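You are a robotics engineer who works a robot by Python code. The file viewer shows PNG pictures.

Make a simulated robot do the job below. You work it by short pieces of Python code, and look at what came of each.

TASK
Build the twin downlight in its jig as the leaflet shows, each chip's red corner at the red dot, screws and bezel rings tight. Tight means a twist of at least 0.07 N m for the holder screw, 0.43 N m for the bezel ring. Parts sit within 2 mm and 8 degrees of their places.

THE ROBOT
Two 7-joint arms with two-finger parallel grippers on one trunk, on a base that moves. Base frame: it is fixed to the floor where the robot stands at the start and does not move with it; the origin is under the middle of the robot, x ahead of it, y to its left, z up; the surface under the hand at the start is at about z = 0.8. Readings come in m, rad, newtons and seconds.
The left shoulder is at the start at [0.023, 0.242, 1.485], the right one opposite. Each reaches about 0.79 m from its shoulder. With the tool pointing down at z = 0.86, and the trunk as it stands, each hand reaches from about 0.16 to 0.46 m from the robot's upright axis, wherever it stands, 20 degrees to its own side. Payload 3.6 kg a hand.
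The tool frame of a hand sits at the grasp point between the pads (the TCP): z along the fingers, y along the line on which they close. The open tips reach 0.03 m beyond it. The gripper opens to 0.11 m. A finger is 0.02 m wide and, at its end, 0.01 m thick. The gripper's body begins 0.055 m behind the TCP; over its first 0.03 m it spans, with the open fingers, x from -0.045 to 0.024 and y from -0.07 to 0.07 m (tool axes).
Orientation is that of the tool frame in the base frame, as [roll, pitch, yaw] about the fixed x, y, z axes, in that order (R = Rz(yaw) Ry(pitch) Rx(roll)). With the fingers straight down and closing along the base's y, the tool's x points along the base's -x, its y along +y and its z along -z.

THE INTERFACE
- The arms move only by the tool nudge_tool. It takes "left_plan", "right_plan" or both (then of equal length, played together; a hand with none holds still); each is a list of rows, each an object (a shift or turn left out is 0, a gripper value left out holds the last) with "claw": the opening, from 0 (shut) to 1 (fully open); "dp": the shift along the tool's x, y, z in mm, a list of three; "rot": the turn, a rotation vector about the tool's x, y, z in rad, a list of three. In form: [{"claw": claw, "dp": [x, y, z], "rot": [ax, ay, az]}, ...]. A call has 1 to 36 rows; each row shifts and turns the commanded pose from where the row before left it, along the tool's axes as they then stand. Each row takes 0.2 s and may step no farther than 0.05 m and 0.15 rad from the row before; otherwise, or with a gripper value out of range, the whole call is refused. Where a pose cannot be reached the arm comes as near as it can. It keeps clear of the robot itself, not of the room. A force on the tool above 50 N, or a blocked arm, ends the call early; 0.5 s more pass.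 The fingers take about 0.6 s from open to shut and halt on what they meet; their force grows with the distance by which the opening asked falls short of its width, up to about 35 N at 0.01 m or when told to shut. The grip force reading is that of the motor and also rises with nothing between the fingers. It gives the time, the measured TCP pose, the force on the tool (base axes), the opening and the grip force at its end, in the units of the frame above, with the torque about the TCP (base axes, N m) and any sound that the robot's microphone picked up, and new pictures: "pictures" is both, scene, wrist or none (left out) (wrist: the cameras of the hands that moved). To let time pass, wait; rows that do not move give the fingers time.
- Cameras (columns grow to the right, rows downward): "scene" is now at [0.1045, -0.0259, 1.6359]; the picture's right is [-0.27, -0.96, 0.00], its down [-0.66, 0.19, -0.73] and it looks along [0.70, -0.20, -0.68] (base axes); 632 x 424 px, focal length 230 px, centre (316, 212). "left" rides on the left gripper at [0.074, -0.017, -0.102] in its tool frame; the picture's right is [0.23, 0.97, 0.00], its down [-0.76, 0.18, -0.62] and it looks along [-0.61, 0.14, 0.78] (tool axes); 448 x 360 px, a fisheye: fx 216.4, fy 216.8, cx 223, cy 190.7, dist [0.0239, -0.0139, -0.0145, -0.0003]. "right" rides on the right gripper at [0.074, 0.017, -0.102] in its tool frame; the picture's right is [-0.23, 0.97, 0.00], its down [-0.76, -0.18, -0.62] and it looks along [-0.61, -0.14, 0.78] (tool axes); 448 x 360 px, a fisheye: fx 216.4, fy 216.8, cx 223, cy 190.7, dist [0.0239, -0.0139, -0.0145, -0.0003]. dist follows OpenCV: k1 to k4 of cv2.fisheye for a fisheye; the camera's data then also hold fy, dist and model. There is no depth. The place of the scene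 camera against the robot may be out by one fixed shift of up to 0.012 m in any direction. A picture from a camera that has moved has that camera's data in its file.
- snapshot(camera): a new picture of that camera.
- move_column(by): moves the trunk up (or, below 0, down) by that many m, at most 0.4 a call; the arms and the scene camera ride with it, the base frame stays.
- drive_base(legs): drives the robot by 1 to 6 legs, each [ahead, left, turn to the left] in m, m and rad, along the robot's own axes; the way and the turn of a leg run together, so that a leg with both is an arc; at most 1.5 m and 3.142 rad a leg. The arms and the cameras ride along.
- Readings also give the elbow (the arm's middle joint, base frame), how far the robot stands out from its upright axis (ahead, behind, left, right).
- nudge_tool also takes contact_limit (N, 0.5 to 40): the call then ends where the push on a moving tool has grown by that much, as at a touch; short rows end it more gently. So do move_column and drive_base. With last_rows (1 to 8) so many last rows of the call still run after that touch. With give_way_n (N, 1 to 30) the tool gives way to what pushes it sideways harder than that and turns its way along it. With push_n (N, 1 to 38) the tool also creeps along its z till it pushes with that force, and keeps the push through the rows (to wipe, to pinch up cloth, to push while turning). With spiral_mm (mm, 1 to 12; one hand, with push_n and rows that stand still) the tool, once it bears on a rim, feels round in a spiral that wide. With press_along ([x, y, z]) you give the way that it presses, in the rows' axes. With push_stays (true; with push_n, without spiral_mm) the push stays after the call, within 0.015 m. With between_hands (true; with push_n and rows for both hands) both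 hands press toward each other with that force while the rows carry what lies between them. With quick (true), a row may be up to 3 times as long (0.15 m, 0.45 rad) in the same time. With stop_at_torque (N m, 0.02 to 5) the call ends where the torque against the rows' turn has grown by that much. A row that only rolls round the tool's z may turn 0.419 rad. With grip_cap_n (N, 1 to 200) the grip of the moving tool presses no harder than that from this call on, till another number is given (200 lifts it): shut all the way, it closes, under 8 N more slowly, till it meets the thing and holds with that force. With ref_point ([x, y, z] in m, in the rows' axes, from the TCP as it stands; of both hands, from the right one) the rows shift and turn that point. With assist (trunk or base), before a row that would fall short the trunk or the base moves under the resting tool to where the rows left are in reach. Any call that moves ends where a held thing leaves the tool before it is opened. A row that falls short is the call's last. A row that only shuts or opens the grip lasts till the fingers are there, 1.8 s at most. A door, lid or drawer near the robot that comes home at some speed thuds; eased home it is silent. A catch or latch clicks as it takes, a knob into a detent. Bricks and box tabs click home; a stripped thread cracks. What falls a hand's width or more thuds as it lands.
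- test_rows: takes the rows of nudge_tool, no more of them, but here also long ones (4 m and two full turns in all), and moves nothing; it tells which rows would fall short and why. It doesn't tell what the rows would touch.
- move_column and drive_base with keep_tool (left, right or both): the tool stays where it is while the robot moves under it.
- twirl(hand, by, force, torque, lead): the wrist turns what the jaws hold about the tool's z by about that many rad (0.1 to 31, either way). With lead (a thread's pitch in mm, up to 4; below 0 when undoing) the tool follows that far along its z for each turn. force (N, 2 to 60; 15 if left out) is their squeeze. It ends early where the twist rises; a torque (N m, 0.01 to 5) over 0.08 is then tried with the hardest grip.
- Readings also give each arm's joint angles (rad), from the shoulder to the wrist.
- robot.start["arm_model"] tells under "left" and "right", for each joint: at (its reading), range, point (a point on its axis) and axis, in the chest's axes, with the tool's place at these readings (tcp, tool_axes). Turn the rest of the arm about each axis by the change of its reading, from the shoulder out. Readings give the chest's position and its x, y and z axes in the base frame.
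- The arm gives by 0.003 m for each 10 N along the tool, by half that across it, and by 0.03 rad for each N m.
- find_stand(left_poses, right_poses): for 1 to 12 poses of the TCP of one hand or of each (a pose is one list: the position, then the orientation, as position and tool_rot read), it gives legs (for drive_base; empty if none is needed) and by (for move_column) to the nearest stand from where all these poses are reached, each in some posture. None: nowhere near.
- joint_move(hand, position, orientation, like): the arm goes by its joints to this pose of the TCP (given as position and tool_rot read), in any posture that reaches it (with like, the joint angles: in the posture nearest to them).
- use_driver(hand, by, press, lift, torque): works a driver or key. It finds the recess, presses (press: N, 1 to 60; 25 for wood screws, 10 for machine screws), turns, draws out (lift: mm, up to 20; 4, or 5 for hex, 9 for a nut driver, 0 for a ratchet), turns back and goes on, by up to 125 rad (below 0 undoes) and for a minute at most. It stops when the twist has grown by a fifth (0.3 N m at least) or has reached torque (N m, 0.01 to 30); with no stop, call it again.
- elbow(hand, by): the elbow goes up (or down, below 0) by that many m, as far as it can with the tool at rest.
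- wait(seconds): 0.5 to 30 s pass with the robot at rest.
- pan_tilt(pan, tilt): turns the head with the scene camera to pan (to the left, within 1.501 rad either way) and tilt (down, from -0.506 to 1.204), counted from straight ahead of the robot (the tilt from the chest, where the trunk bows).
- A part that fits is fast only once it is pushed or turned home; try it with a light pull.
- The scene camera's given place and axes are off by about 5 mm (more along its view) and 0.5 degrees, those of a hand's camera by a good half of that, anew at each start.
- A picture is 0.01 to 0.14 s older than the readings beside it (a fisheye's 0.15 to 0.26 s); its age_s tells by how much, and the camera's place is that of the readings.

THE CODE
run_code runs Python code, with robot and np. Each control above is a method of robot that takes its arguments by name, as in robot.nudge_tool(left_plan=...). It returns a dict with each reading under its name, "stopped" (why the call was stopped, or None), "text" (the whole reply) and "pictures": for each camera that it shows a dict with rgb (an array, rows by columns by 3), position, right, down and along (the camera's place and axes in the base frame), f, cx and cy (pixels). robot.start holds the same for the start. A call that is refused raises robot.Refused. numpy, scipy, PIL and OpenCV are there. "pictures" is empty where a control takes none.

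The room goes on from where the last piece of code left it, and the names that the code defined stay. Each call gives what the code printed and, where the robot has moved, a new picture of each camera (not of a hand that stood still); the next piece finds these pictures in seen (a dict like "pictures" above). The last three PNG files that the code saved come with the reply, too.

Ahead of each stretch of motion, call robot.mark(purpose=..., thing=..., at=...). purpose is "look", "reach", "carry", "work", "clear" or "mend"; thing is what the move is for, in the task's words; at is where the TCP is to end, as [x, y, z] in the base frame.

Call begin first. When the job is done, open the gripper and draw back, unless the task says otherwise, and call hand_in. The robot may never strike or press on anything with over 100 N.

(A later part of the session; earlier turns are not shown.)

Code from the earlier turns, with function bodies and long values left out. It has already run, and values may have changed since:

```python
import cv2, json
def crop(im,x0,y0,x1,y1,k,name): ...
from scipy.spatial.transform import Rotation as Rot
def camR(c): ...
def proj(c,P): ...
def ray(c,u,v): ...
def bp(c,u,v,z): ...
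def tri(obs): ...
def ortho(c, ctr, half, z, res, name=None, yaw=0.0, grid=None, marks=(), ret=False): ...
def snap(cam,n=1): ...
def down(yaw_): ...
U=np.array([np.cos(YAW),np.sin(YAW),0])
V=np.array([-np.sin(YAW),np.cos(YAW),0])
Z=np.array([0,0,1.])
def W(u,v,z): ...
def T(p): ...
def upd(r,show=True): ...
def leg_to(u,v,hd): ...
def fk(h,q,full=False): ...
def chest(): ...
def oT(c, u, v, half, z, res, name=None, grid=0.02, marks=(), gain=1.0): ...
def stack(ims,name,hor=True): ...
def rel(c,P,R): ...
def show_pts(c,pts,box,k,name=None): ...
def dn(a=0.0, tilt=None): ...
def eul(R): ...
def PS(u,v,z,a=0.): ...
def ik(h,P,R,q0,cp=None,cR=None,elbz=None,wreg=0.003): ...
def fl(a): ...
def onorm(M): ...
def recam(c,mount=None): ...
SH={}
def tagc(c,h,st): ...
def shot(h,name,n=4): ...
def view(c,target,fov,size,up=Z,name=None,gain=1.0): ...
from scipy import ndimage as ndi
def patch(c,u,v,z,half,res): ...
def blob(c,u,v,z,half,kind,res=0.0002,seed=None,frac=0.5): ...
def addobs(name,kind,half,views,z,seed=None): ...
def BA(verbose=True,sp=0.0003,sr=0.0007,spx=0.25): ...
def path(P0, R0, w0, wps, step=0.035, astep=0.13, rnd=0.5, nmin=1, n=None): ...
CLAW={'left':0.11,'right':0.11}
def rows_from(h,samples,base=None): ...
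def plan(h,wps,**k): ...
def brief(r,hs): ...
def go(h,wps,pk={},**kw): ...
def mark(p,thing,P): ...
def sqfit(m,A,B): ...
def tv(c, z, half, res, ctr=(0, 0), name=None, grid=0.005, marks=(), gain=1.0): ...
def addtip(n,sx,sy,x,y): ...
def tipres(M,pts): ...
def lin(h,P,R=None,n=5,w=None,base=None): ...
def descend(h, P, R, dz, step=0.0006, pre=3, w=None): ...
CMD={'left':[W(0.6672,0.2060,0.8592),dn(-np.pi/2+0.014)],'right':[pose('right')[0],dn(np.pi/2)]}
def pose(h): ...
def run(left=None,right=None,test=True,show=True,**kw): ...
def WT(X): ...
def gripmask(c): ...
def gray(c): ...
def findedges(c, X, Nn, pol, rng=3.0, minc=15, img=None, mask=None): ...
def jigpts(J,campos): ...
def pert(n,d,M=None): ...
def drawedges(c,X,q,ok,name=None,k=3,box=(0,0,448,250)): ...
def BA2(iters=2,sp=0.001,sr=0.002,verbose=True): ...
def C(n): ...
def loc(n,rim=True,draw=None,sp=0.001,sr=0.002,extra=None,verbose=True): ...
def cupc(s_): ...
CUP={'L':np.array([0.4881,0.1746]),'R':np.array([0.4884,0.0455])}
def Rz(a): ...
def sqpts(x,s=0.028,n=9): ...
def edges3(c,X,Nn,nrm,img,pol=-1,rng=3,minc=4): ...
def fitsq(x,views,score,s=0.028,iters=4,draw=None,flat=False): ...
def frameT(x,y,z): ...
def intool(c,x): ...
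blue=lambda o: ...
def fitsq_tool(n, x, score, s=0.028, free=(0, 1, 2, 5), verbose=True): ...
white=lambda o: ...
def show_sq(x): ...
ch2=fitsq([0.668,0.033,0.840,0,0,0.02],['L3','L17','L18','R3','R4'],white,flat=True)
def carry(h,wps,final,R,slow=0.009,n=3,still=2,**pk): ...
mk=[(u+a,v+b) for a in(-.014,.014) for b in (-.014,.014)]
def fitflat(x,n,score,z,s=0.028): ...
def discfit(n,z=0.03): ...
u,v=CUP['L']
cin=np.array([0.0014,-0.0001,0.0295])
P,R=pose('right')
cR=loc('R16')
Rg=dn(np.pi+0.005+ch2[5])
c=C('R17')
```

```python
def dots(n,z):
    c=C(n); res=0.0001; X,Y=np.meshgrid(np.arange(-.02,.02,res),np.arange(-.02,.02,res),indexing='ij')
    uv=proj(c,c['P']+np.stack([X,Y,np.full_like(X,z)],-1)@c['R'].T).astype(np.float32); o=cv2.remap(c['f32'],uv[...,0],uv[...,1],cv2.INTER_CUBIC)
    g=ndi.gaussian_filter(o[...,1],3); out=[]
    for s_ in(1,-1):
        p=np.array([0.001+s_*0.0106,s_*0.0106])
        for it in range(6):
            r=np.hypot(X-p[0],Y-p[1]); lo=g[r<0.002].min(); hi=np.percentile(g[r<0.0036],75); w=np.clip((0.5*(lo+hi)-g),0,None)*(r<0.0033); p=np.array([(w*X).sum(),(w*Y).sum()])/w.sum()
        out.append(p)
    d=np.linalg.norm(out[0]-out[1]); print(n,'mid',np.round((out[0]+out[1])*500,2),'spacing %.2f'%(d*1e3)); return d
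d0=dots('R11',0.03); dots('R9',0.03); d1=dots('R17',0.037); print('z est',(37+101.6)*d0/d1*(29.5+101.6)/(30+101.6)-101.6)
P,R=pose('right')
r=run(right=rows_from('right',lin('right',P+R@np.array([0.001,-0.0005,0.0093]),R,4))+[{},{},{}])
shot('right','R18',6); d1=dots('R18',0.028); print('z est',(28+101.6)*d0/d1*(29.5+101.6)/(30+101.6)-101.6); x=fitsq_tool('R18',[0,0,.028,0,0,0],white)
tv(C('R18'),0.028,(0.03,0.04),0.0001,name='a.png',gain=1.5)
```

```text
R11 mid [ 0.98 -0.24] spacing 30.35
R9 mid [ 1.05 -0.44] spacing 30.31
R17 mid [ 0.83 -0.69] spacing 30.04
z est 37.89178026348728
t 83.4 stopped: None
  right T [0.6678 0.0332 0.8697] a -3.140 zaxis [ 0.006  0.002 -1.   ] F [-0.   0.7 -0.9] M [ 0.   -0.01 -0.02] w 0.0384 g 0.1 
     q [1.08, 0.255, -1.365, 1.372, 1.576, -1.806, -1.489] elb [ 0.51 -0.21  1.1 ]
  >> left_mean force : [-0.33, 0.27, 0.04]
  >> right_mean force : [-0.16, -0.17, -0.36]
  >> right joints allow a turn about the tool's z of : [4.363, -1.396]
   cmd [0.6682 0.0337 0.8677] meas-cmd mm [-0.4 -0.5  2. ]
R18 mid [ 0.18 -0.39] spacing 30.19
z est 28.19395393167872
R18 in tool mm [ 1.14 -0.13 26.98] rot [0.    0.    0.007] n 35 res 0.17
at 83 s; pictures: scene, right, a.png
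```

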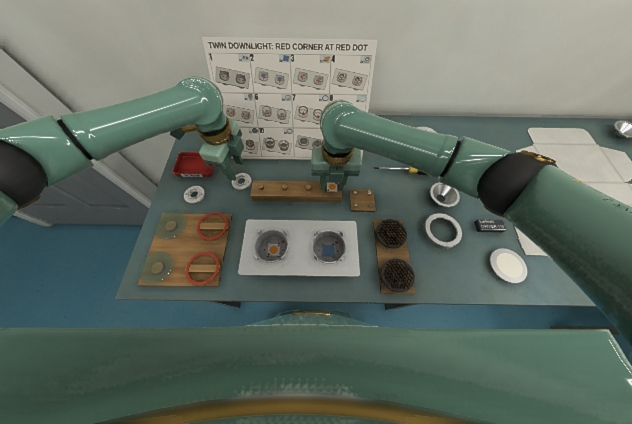

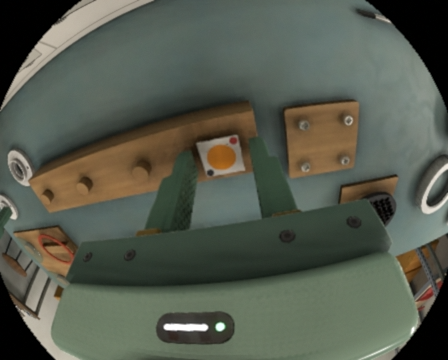

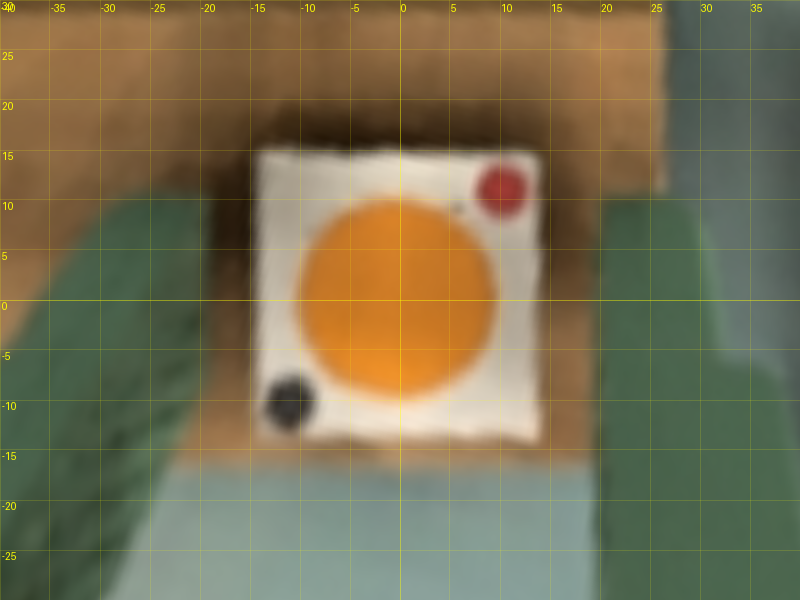

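```python
r=run(right=[{'claw':0.0},{}],grip_cap_n=7,test=False)
assert 0.026<r['right_gripper_width']<0.029
shot('right','R19',6); dots('R19',0.028)
P,R=pose('right'); u,v=CUP['R']; Rs=dn(np.pi+0.008); fin=W(u-0.0005,v,0.881)
mark('carry','chip 2',W(u,v,0.876))
r=run(right=carry('right',[(P+Z*0.03,None),(W(0.60,0.038,0.94),Rs),(fin+Z*0.059,Rs)],fin,Rs,step=0.022))
shot('right','R20',8); cR=loc('R20'); dots('R20',0.028); discfit('R20',0.028)
mk=[(u+a,v+b) for a in(-.014,.014) for b in (-.014,.014)]
cin=np.array([0.0005,-0.0001,0.028]); print('chip at',T(cR['P']+cR['R']@cin),CUP['R'])
stack([tv(cR,0.028,(0.03,0.03),0.0001,gain=1.6),oT(cR,u,v,0.03,0.8435,0.0001,grid=0.01,gain=2.5,marks=mk)],'a.png')
```

```text
t 85.0 stopped: None
  right T [0.668  0.0333 0.8699] a -3.140 zaxis [ 0.001  0.005 -1.   ] F [ 0.  -0.1  0.2] M [0.03 0.01 0.  ] w 0.0274 g 9.4 
     q [1.08, 0.253, -1.365, 1.368, 1.58, -1.808, -1.489] elb [ 0.51 -0.21  1.1 ]
  >> left_mean force : [-0.15, 0.04, 0.12]
  >> right_mean force : [0.03, 0.01, -0.06]
  >> right joints allow a turn about the tool's z of : [4.363, -1.396]
   cmd [0.6682 0.0337 0.8677] meas-cmd mm [-0.2 -0.3  2.2]
R19 mid [0.45 0.12] spacing 30.10
t 88.9 stopped: None
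  right T [0.4883 0.0462 0.8831] a -3.140 zaxis [ 0.001  0.005 -1.   ] F [ 0.9 -0.5 -0.4] M [ 0.03  0.02 -0.03] w 0.0274 g 9.5 
     q [1.023, 0.368, -1.597, 2.035, 1.564, -1.962, -0.829] elb [ 0.5  -0.25  1.08]
  >> left_mean force : [0.06, -0.22, 0.06]
  >> right_mean force : [0.5, 0.03, 0.1]
  >> right joints allow a turn about the tool's z of : [3.84, -2.094]
   cmd [0.4879 0.0455 0.881 ] meas-cmd mm [0.4 0.7 2.1]
R20 true TCP [0.4868 0.0446 0.8824] +- [0.04 0.08 0.12] corr [-1.5 -1.7 -0.7  2.5 -0.1  0.8] zaxis [ 0.0011  0.0071 -1.    ] a -3.1387 n 153 res 0.25
R20 mid [0.41 0.12] spacing 30.17
R20 disc [0.31 0.12] sd x,y *4 [19.18 19.34]
chip at [0.48733987 0.04487477 0.85437726] [0.4884 0.0455]
at 89 s; pictures: scene, right, a.png
```

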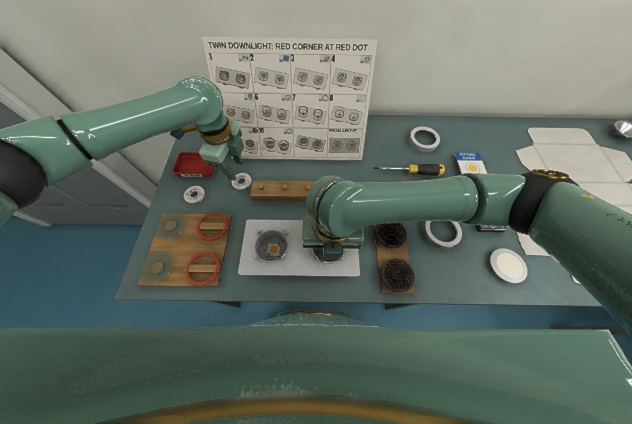

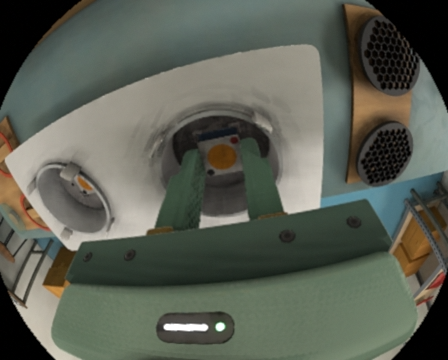

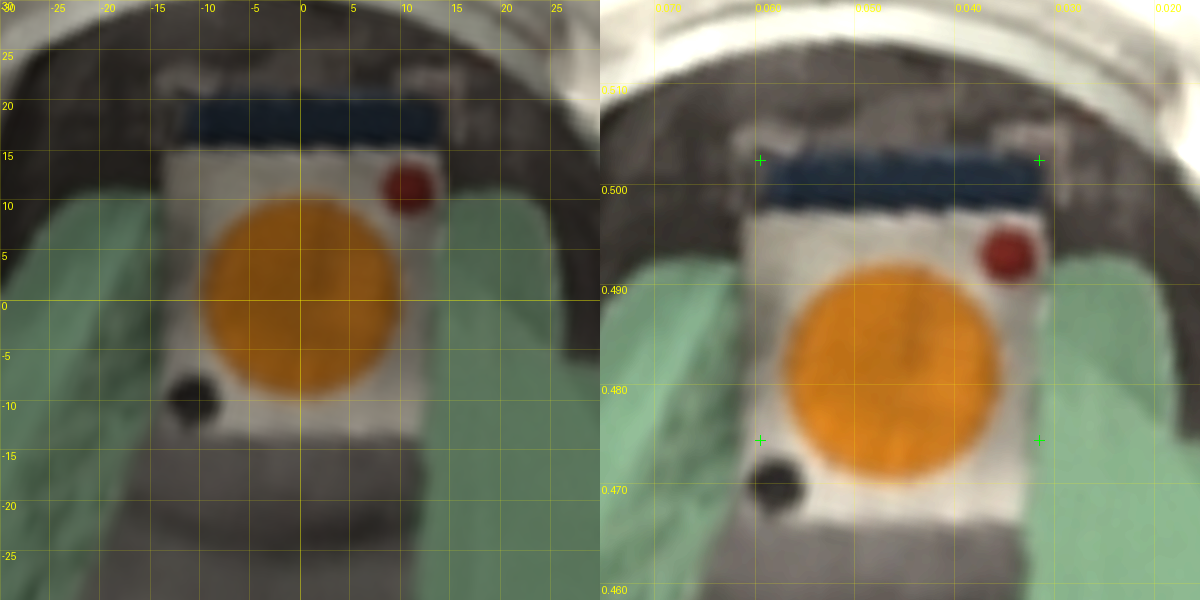

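```python
P,R=pose('right'); cin=np.array([0.0005,0.0001,0.0282])
r=run(right=descend('right',P+W(0.001,0.0007,-0.004),R,0.005,step=0.0005,pre=4),contact_limit=1.8)
shot('right','R21',8); cR=loc('R21'); dots('R21',0.028)
print('chip at',T(cR['P']+cR['R']@cin),CUP['R'])
stack([oT(cR,u,v,0.03,0.8475,0.0001,grid=0.01,gain=2.5,marks=mk)],'a.png')
```

```text
t 91.7 stopped: stopped in row 11 (right hand): the force on the tool changed by as much as was asked; the commanded pose now lies on the row's line, as far along as the tool got
  right T [0.4895 0.048  0.8774] a -3.140 zaxis [ 0.003  0.003 -1.   ] F [0.5 0.3 0.8] M [-0.01 -0.02  0.01] w 0.0274 g 9.6 
     q [1.011, 0.361, -1.599, 2.011, 1.541, -1.946, -0.85] elb [ 0.49 -0.24  1.07]
  >> right joints allow a turn about the tool's z of : [3.84, -2.094]
  >> stopped in row 11 (right hand) : the force on the tool changed by as much as was asked; the commanded pose now lies on the row's line, as far along as the tool got
   cmd [0.4889 0.0462 0.877 ] meas-cmd mm [0.6 1.8 0.4]
R21 true TCP [0.4889 0.0466 0.8756] +- [0.04 0.08 0.11] corr [-0.5 -1.5 -1.8  4.6  0.8 -0.1] zaxis [ 0.0021  0.0072 -1.    ] a -3.1397 n 136 res 0.24
R21 mid [0.41 0.13] spacing 30.21
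chip at [0.48950787 0.04666293 0.84736241] [0.4884 0.0455]
at 92 s; pictures: scene, right, a.png
```

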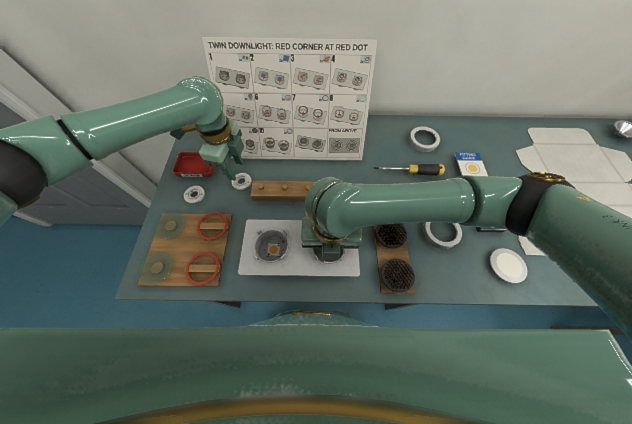

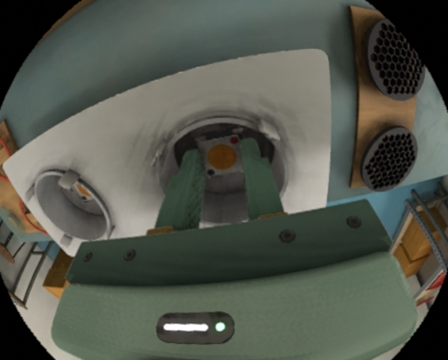

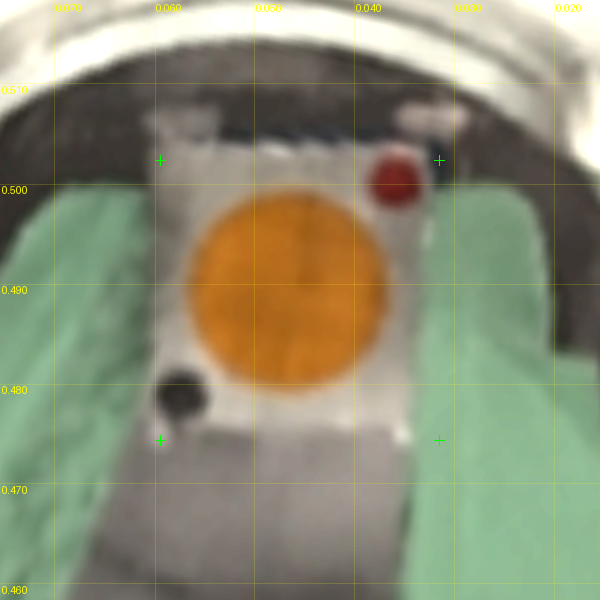

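```python
P,R=pose('right')
r=run(right=rows_from('right',lin('right',P+W(-0.0004,-0.0004,-0.0003),R,1))+[{},{},{}])
shot('right','R22',8); cR=loc('R22')
print('chip at',T(cR['P']+cR['R']@cin),CUP['R'])
stack([oT(cR,u,v,0.03,0.8475,0.0001,grid=0.01,gain=2.5,marks=mk)],'a.png')
```

```text
t 92.5 stopped: None
  right T [0.4901 0.0472 0.8746] a -3.140 zaxis [ 0.003  0.005 -1.   ] F [1.  0.3 1.5] M [-0.01 -0.03  0.03] w 0.0274 g 9.7 
     q [1.009, 0.365, -1.599, 2.014, 1.539, -1.946, -0.85] elb [ 0.49 -0.24  1.08]
  >> left_mean force : [0.26, 0.05, 0.42]
  >> right_mean force : [0.63, 0.16, 0.87]
  >> right joints allow a turn about the tool's z of : [3.84, -2.094]
   cmd [0.4885 0.0458 0.8767] meas-cmd mm [ 1.6  1.4 -2.1]
R22 true TCP [0.4886 0.0456 0.8753] +- [0.04 0.08 0.11] corr [-1.6 -1.6  0.7  4.   0.9 -0.1] zaxis [ 0.0021  0.0086 -1.    ] a -3.1397 n 136 res 0.23
chip at [0.4891368  0.04572711 0.84713066] [0.4884 0.0455]
at 93 s; pictures: scene, a.png
```

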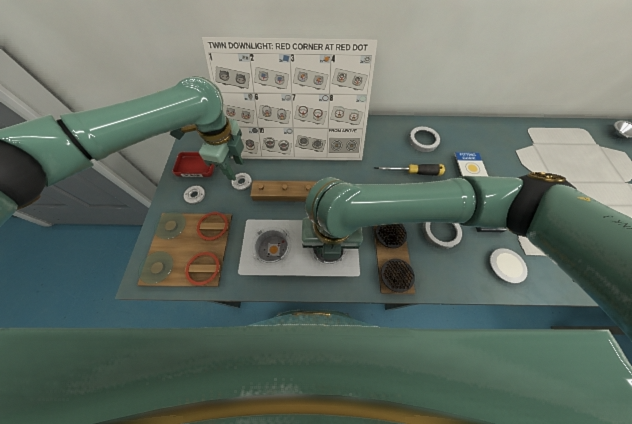

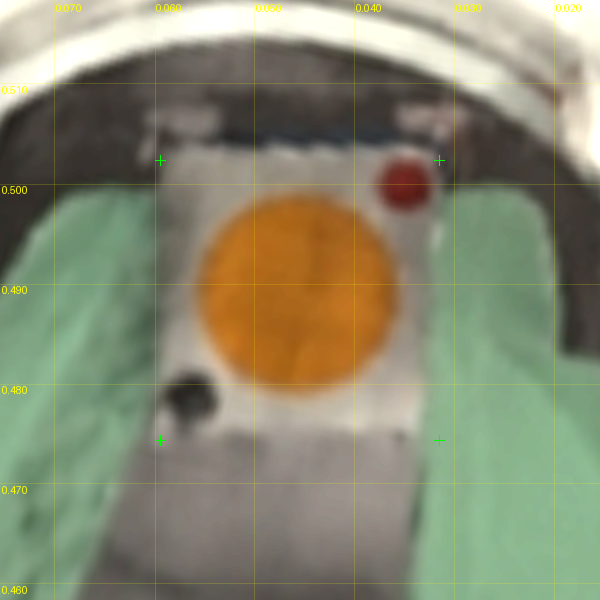

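```python
P,R=pose('right')
r=run(right=rows_from('right',lin('right',P+W(-0.0005,0.0,0.0),R,1))+[{},{},{'claw':0.033/0.11},{}],show=False)
P,R=pose('right')
mark('clear','chip 2',P+Z*0.06)
r=run(right=plan('right',[(P+Z*0.06,None)],step=0.025)+[{},{}])
shot('right','R23',8); cR=loc('R23')
oT(cR,u,v,0.03,0.8438,0.00008,grid=0.01,gain=1.8,marks=mk,name='a.png')
c=C('L20'); 
tv(c,0.08,(0.04,0.04),0.0001,name='b.png',gain=1.2)
```

```text
t 95.1 stopped: None
  right T [0.485  0.0446 0.9357] a -3.140 zaxis [ 0.003  0.005 -1.   ] F [-0.9 -0.3  0.3] M [-0.01 -0.    0.02] w 0.0333 g 0.0 
     q [1.169, 0.367, -1.592, 2.142, 1.747, -2.023, -0.698] elb [ 0.51 -0.24  1.11]
  >> left_mean force : [-0.27, 0.1, 0.33]
  >> right_mean force : [0.07, 0.09, 0.65]
  >> right joints allow a turn about the tool's z of : [3.665, -2.443]
   cmd [0.488  0.0458 0.9367] meas-cmd mm [-3.  -1.2 -1. ]
R23 true TCP [0.4866 0.0438 0.9347] +- [0.1  0.11 0.13] corr [ 1.6 -0.8 -1.   3.1 -1.6  6.9] zaxis [ 0.0045  0.0077 -1.    ] a -3.1327 n 202 res 0.20
at 95 s; pictures: scene, right, a.png, b.png
```

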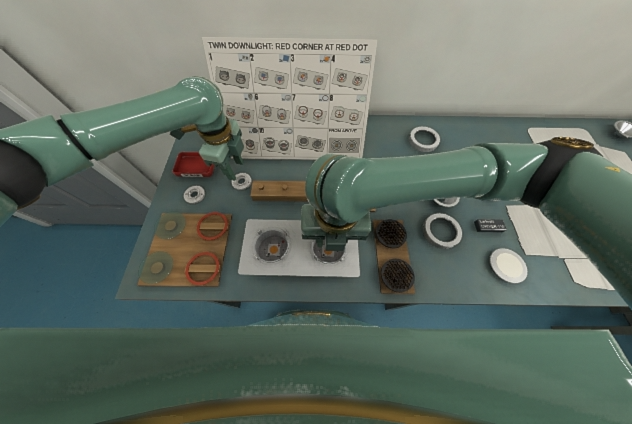

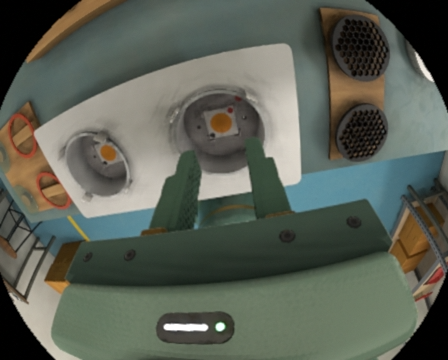

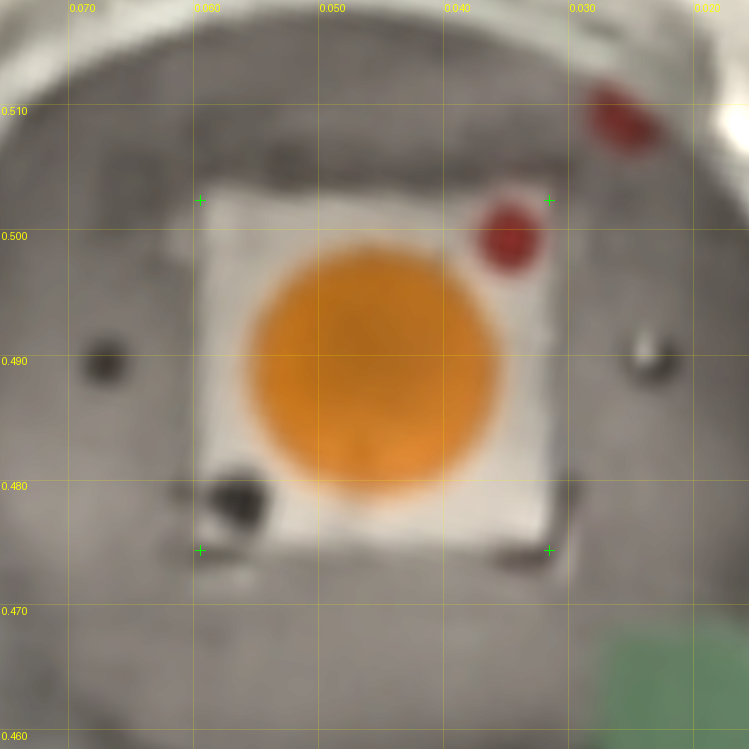

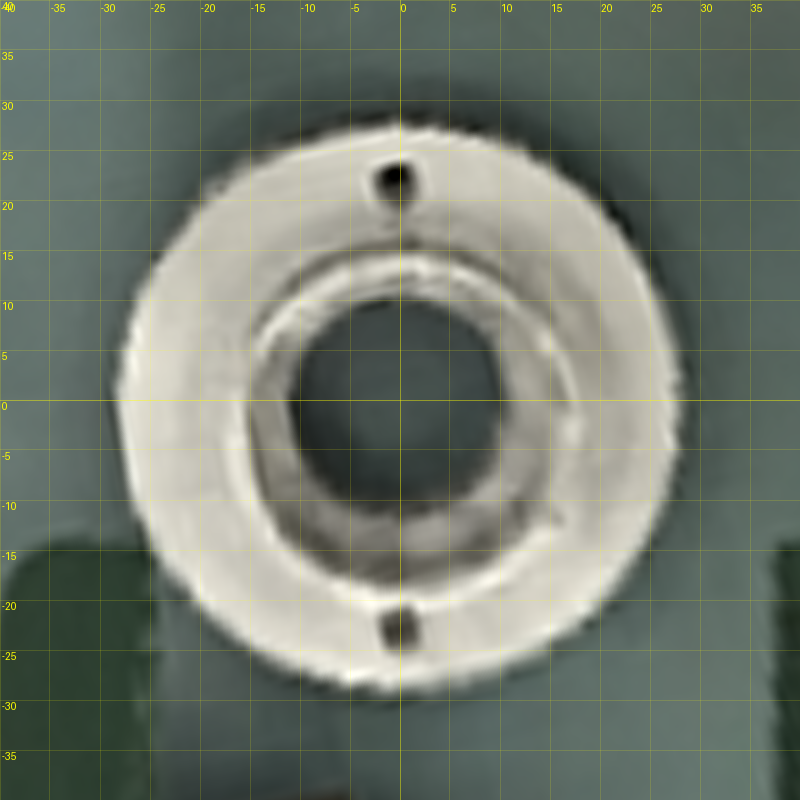

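```python
stack([stack([oT(C(n),0.645,-0.054,0.04,0.82,0.00016,grid=0.01) for n in ns],None) for ns in (('R17','R18','R4'),('L17','L19','L1'))],'a.png',False)
ims=[]
for n in('R5','R8','R17','L17','L18'):
    c=C(n); ims.append(view(c,W(0.663,-0.034,0.817),0.2,(300,300),gain=1.2)[0])
ims2=[]
for n in('R5','R7','R17','L17','L18'):
    c=C(n); ims2.append(view(c,W(0.625,-0.034,0.817),0.2,(300,300),gain=1.2)[0])
stack([stack(ims,None),stack(ims2,None)],'b.png',False)
```

```text
at 95 s; pictures: a.png, b.png
```

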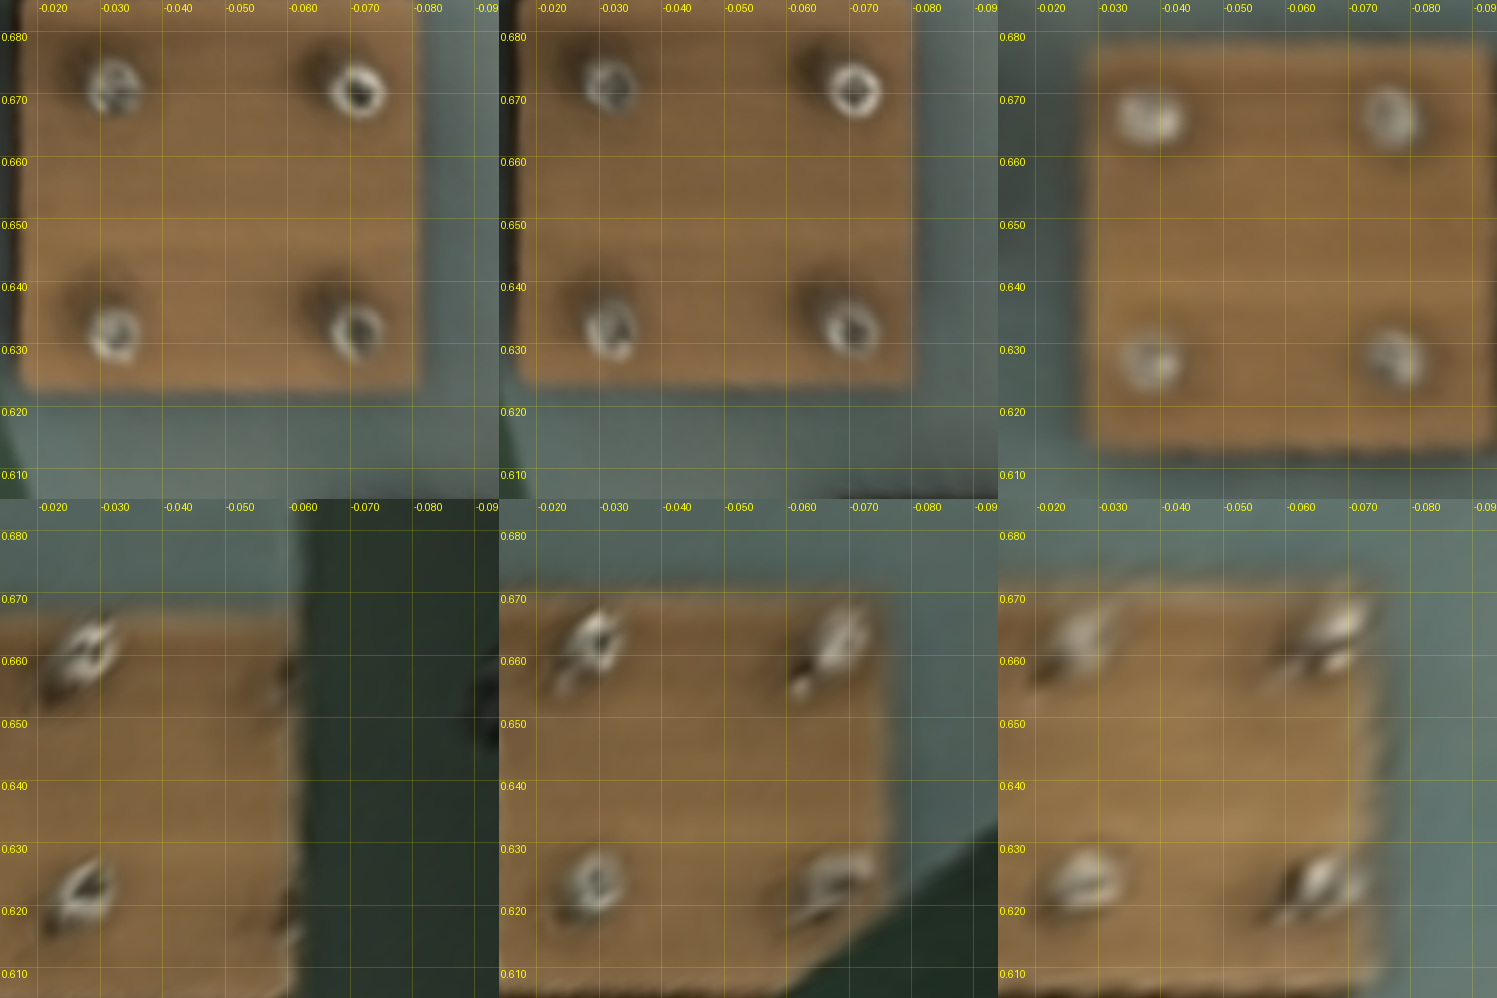

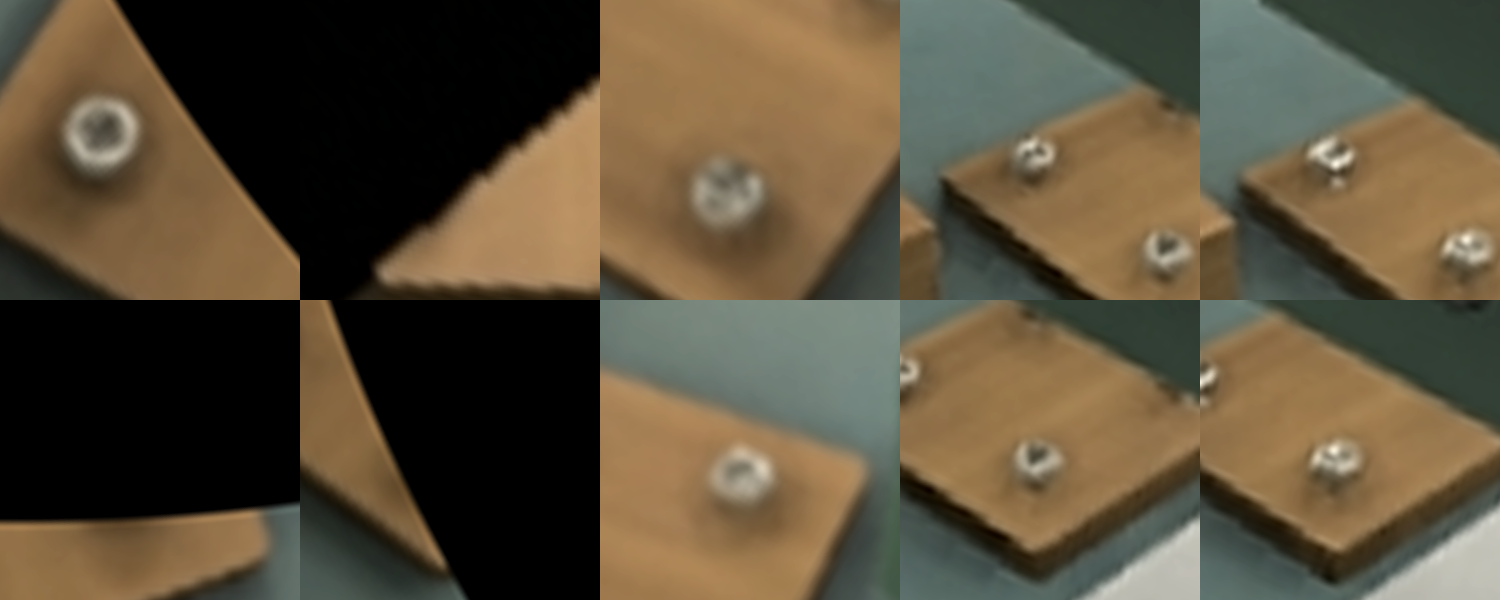

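```python
SCR=[np.array([0.628,-0.0342]),np.array([0.668,-0.0342]),np.array([0.628,-0.0742]),np.array([0.668,-0.0742])]
P,R=pose('left'); tl=P+R@np.array([-0.0006,-0.0003,0]); tl[2]=0.8385
mark('reach','holder 1',tl)
pr=path(*pose('right'),CLAW['right'],[(W(0.56,-0.03,0.95),None,0.025),(W(0.628,-0.075,0.93),dn(np.pi/2),0.02)],n=14)
pl=[(P,R,0.044)]*7+path(P,R,0.044,[(tl,R,0.044)],n=7)
r=run(left=rows_from('left',pl)+[{},{}],right=rows_from('right',pr)+[{},{}])
shot('left','L21',6); shot('right','R24',6)
tv(C('L21'),0.0335,(0.04,0.04),0.0001,name='a.png',gain=1.2)
```

```text
Traceback (most recent call last):
  File "code61", line 7, in <module>
    r=run(left=rows_from('left',pl)+[{},{}],right=rows_from('right',pr)+[{},{}])
  File "code25", line 7, in run
    r=_run(left,right,test,show,**kw)
  File "code19", line 49, in run
    r=robot.nudge_tool(**a,**kw); upd(r,False)
Refused: row 5 steps farther than a row can; nothing moved
at 95 s; pictures: scene
```

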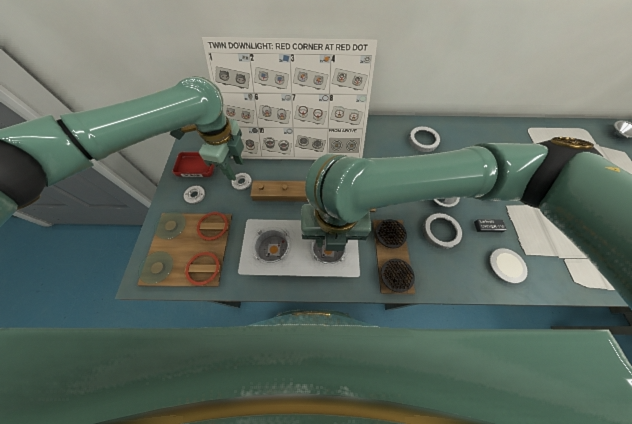

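```python
def mixR(R0,R1,t): return Rot.from_rotvec(t*Rot.from_matrix(R1@R0.T).as_rotvec()).as_matrix()@R0
Rr=pose('right')[1]; Rt=dn(np.pi/2)
pr=path(*pose('right'),CLAW['right'],[(W(0.56,-0.04,0.945),mixR(Rr,Rt,0.55),0.025),(W(0.635,-0.11,0.915),Rt,0.02)],n=14)
pl=[(P,R,0.044)]*7+path(P,R,0.044,[(tl,R,0.044)],n=7)
r=run(left=rows_from('left',pl)+[{},{}],right=rows_from('right',pr)+[{},{}])
shot('left','L21',6); shot('right','R24',6)
tv(C('L21'),0.0335,(0.04,0.04),0.0001,name='a.png',gain=1.2)
```

```text
t 98.9 stopped: None
  left T [0.705  0.2971 0.8383] a -1.778 zaxis [ 0.004 -0.004 -1.   ] F [-0.2  0.   0. ] M [-0.04 -0.02 -0.01] w 0.0435 g 0.0 
     q [1.1, 0.555, -1.407, 1.292, 1.604, -1.55, -0.579] elb [0.49 0.46 1.11]
  right T [ 0.6347 -0.1115  0.9146] a 1.563 zaxis [ 0.006  0.006 -1.   ] F [ 0.9 -0.  -0.1] M [-0.    0.01  0.01] w 0.0219 g 0.1 
     q [1.182, 0.747, -1.447, 1.815, 1.717, -1.745, 0.056] elb [ 0.47 -0.35  1.15]
  >> left_mean force : [0.18, -0.32, 0.0]
  >> right_mean force : [-0.18, -0.01, -0.33]
  >> left joints allow a turn about the tool's z of : [2.269, -3.491]
  >> right joints allow a turn about the tool's z of : [2.967, -2.967]
   cmd [0.7054 0.2959 0.8385] meas-cmd mm [-0.4  1.3 -0.2]
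   cmd [ 0.635 -0.11   0.915] meas-cmd mm [-0.3 -1.5 -0.4]
at 99 s; pictures: scene, right, left, a.png
```

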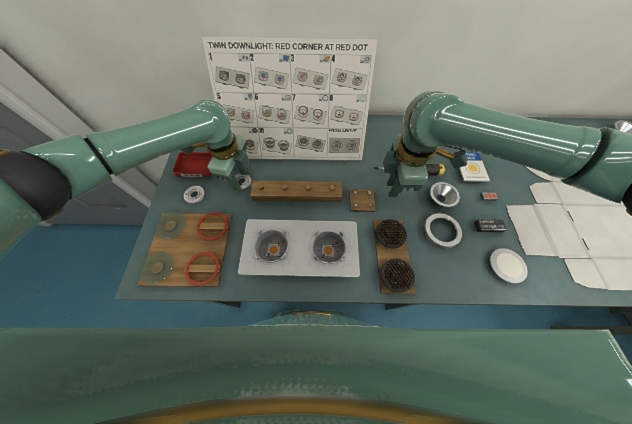

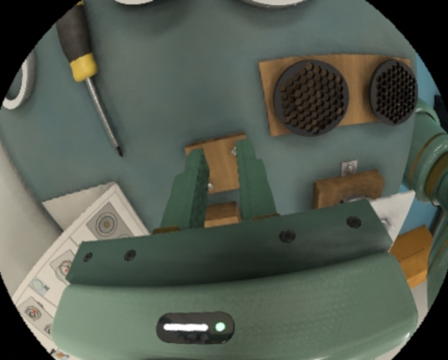

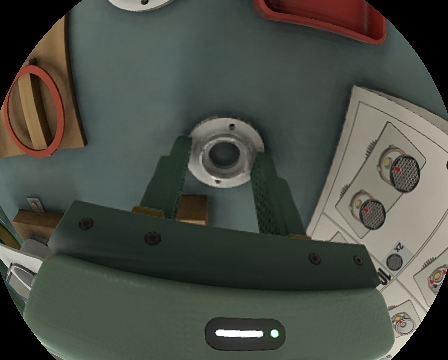

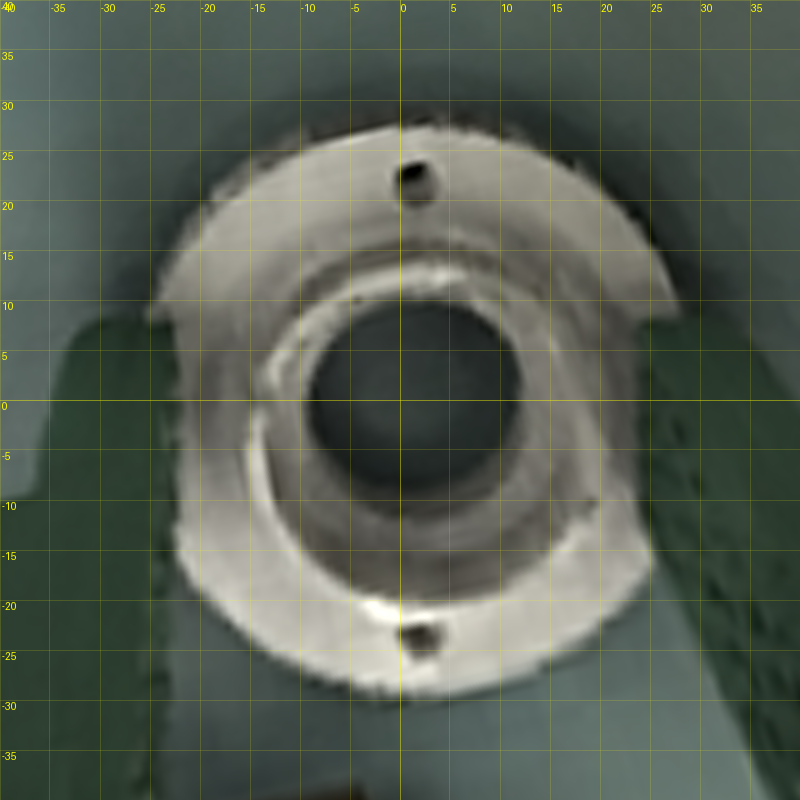

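```python
P,R=pose('left')
r=run(left=[{'dp':[-0.4,0.6,0.3]},{'claw':0.0},{}],grip_cap_n=15,test=False)
assert 0.028<r['left_gripper_width']<0.038
shot('left','L22',6)
P,R=pose('left'); u,v=CUP['L']; Rs=dn(-np.pi/2+0.004); fin=W(u,v+0.001,0.935)
mark('carry','holder 1',W(u,v,0.879))
r=run(left=carry('left',[(P+W(-0.003,0,0.05),None),(W(0.62,0.25,0.945),mixR(R,Rs,0.7))],fin,Rs,slow=0.009,n=2,step=0.03))
shot('left','L23',8); cL=loc('L23')
stack([tv(C(n),0.0325,(0.035,0.035),0.0001,gain=1.2) for n in('L22','L23')],'a.png')
stack([oT(cL,u,v,0.03,0.8438,0.0001,grid=0.01,gain=1.8)],'b.png')
```

```text
t 100.6 stopped: None
  left T [0.7059 0.2965 0.838 ] a -1.778 zaxis [ 0.004 -0.004 -1.   ] F [-0.1  0.8  1. ] M [ 0.04 -0.05 -0.04] w 0.0334 g 13.6 
     q [1.1, 0.55, -1.407, 1.281, 1.604, -1.55, -0.583] elb [0.48 0.46 1.11]
  >> left_mean force : [-0.05, -0.25, 1.41]
  >> right_mean force : [0.28, 0.14, 0.24]
  >> left joints allow a turn about the tool's z of : [2.269, -3.491]
   cmd [0.7059 0.2954 0.8382] meas-cmd mm [ 0.   1.1 -0.2]
t 103.9 stopped: None
  left T [0.489  0.1765 0.9346] a -1.572 zaxis [ 0.008 -0.001 -1.   ] F [-0.3  0.   0.4] M [-0.04  0.02 -0.01] w 0.0334 g 13.5 
     q [1.255, 0.56, -1.676, 2.246, 1.693, -1.869, 0.724] elb [0.5  0.47 1.15]
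  >> left_mean force : [-0.22, -0.55, 0.17]
  >> right_mean force : [0.07, 0.38, -0.12]
  >> left joints allow a turn about the tool's z of : [3.665, -2.269]
   cmd [0.4881 0.1756 0.935 ] meas-cmd mm [ 0.9  0.9 -0.4]
L23 true TCP [0.488  0.1763 0.9352] +- [0.16 0.13 0.16] corr [-1.1 -0.2  0.6  1.8  0.1  5.2] zaxis [ 0.0074  0.0008 -1.    ] a -1.5664 n 92 res 0.19
at 104 s; pictures: scene, left, a.png, b.png
```

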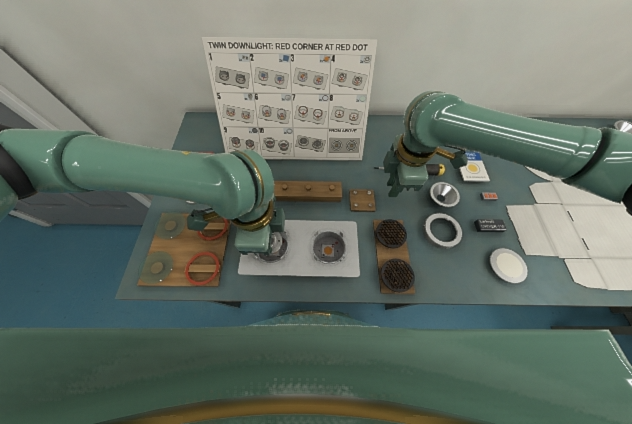

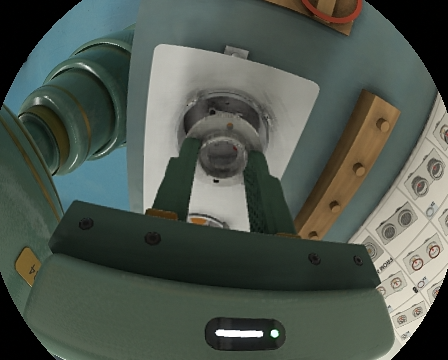

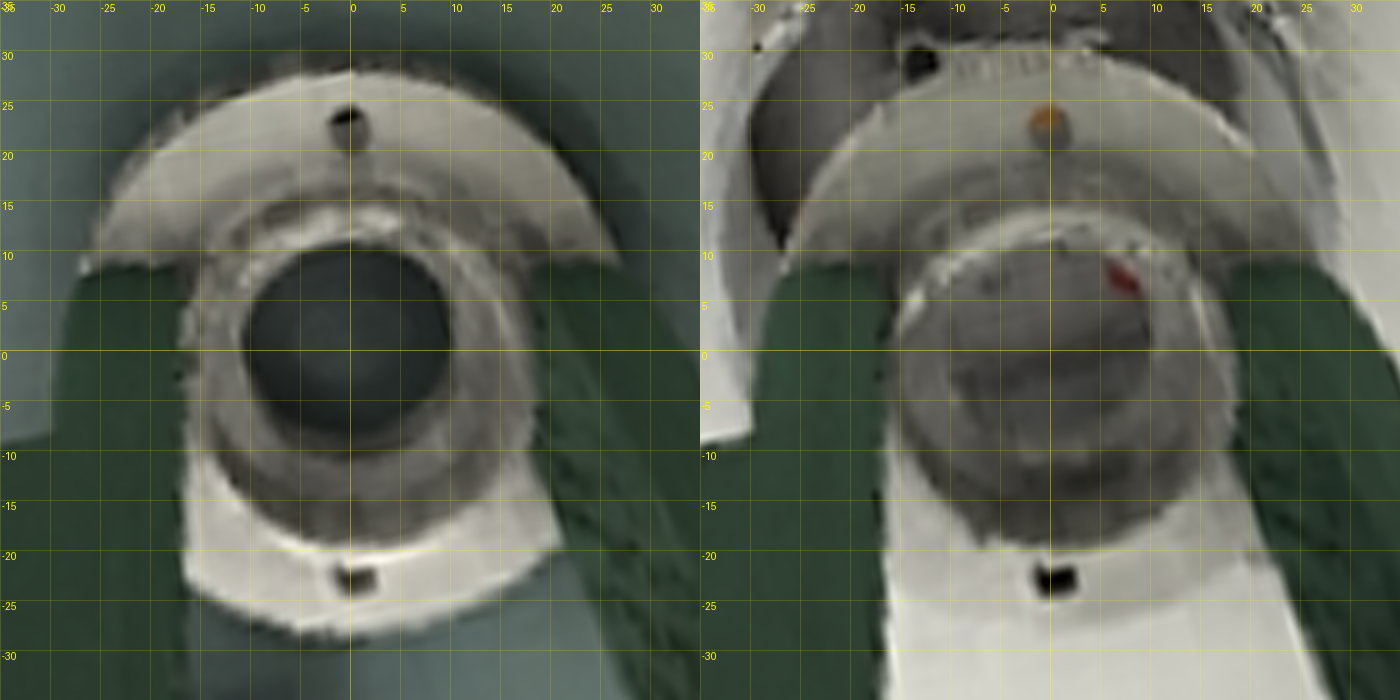

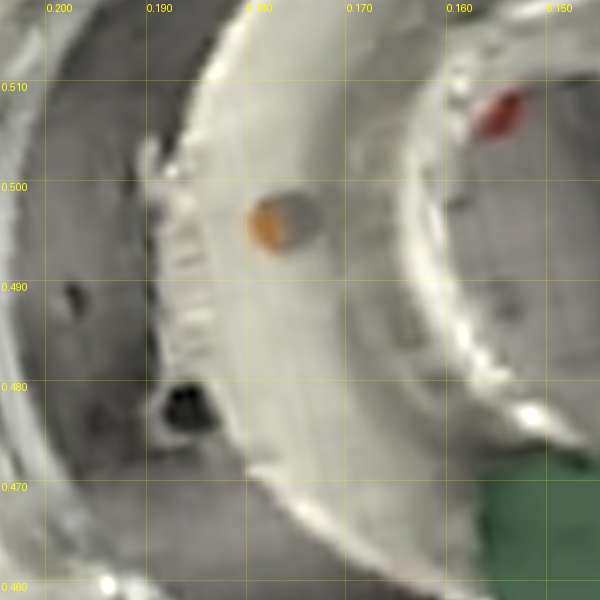

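```python
def yawof(R): return np.arctan2(-R[:,0]@V,-R[:,0]@U)
def level(R,zerr,gain=0.7):
    # turn the commanded frame so that the measured z axis error shrinks
    return Rot.from_rotvec(gain*np.cross(zerr,-Z)).as_matrix()@R
hin=np.array([-0.0002,0.00015,0.0323])
P,R=pose('left'); Rs=Rz(-0.015)@level(R,cL['R'][:,2])
e=W(*CUP['L'],0)-(cL['P']+cL['R']@hin); e[2]=0; print(T(e))
fin=P+0.6*e; fin[2]=0.888
r=run(left=carry('left',[],fin,Rs,slow=0.009,n=3,step=0.02))
shot('left','L24',8); SH['L24']['norim']=False; cL=loc('L24',draw='b.png')
print('holder at',T(cL['P']+cL['R']@hin),CUP['L'],'angle',yawof(cL['R'])+np.pi/2+0.0124)
stack([tv(cL,0.0325,(0.035,0.035),0.0001,gain=1.8)],'a.png')
```

```text
[-0.0002758  -0.00155376  0.        ]
t 105.6 stopped: None
  left T [0.4876 0.1775 0.8863] a -1.589 zaxis [ 0.002  0.001 -1.   ] F [-0.6  0.6  0.7] M [-0.01  0.01  0.02] w 0.0334 g 13.5 
     q [1.138, 0.555, -1.703, 2.155, 1.536, -1.801, 0.618] elb [0.48 0.46 1.12]
  >> left_mean force : [0.46, 0.37, 0.05]
  >> right_mean force : [-0.45, 0.27, 0.28]
  >> left joints allow a turn about the tool's z of : [3.491, -2.269]
   cmd [0.4879 0.1747 0.888 ] meas-cmd mm [-0.3  2.8 -1.7]
L24 true TCP [0.4872 0.1771 0.8874] +- [0.1  0.05 0.09] corr [-0.4 -0.3  1.1  0.1 -0.8  4.5] zaxis [ 0.0024  0.0011 -1.    ] a -1.5841 n 80 res 0.17
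holder at [0.487402   0.17697261 0.85513546] [0.4881 0.1746] angle -0.0009172083624764075
at 106 s; pictures: scene, left, b.png, a.png
```

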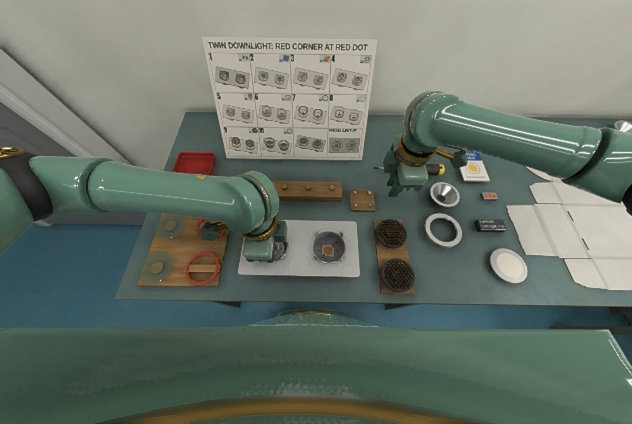

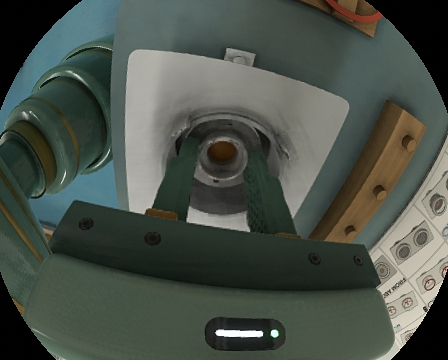

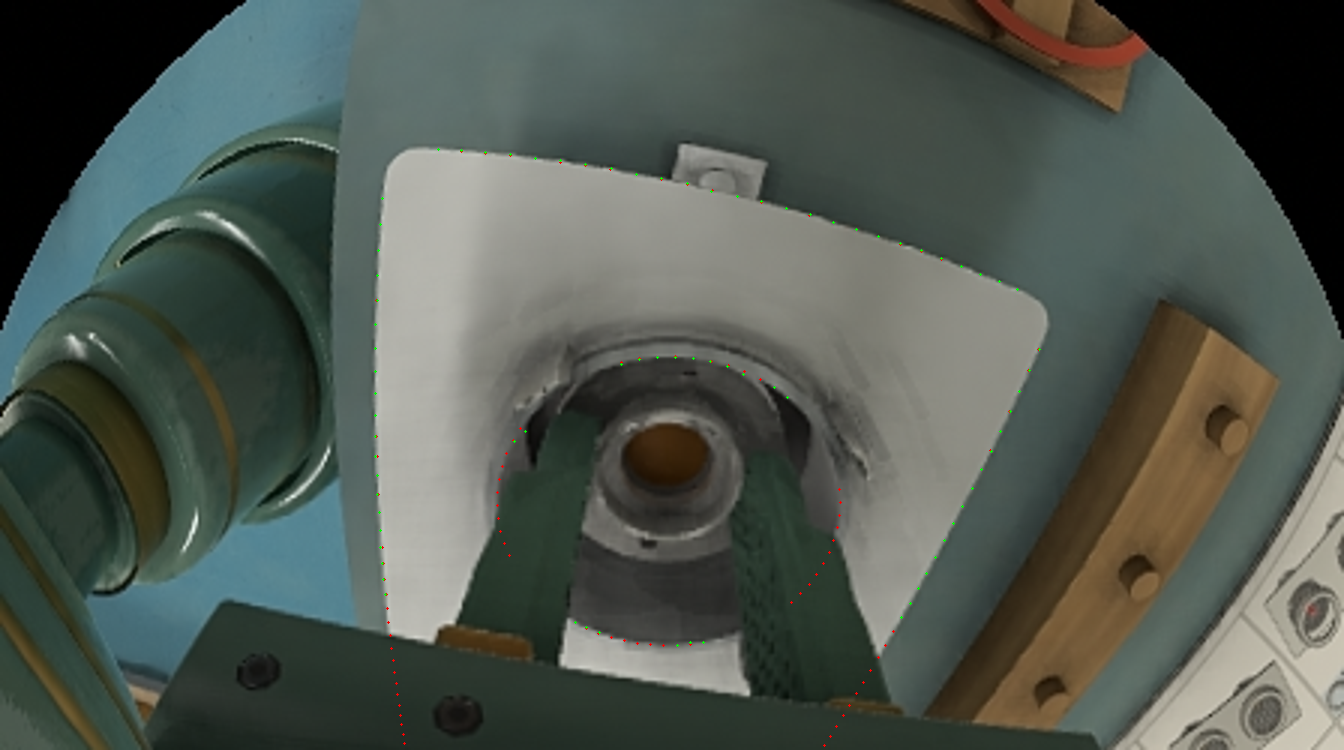

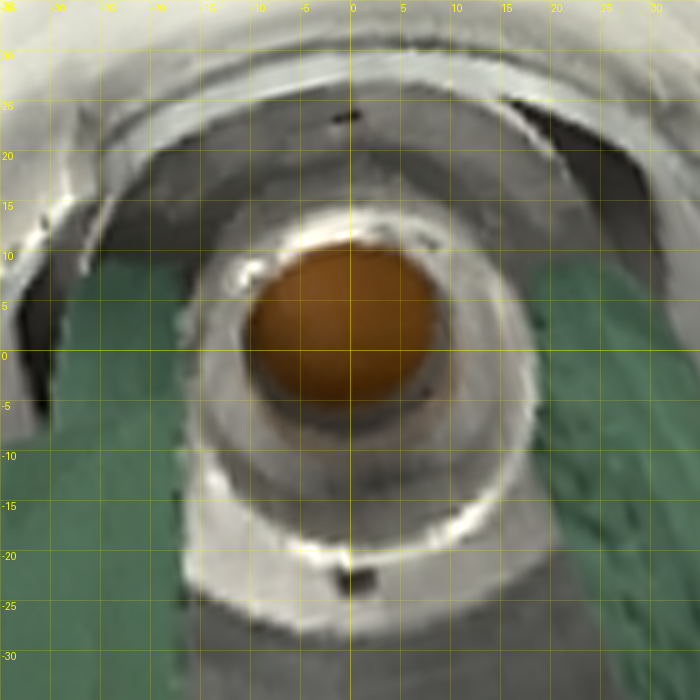

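```python
P,R=pose('left')
r=run(left=descend('left',P+W(0.0004,-0.0017,-0.003),R,0.008,step=0.0006,pre=3),contact_limit=2.0)
shot('left','L25',8); cL=loc('L25')
print('holder at',T(cL['P']+cL['R']@hin),CUP['L'],'angle',yawof(cL['R'])+np.pi/2+0.0124)
stack([tv(cL,0.0325,(0.035,0.035),0.0001,gain=1.8)],'a.png')
```

```text
t 107.5 stopped: stopped in row 7 (left hand): the force on the tool changed by as much as was asked; the commanded pose now lies on the row's line, as far along as the tool got
  left T [0.4877 0.176  0.8835] a -1.589 zaxis [ 0.002  0.001 -1.   ] F [-0.  -0.3 -0.8] M [-0.03 -0.02  0.  ] w 0.0334 g 13.7 
     q [1.131, 0.546, -1.705, 2.143, 1.525, -1.796, 0.614] elb [0.48 0.46 1.11]
  >> left joints allow a turn about the tool's z of : [3.491, -2.269]
  >> stopped in row 7 (left hand) : the force on the tool changed by as much as was asked; the commanded pose now lies on the row's line, as far along as the tool got
   cmd [0.4883 0.173  0.8835] meas-cmd mm [-0.6  3.1  0. ]
L25 true TCP [0.4868 0.1748 0.8838] +- [0.09 0.04 0.09] corr [-0.9 -1.2  0.3 -0.4 -1.   4.7] zaxis [ 0.0027  0.0005 -1.    ] a -1.5839 n 81 res 0.17
holder at [0.48706392 0.17462091 0.8514785 ] [0.4881 0.1746] angle -0.0006991924790579977
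at 107 s; pictures: scene, left, a.png
```

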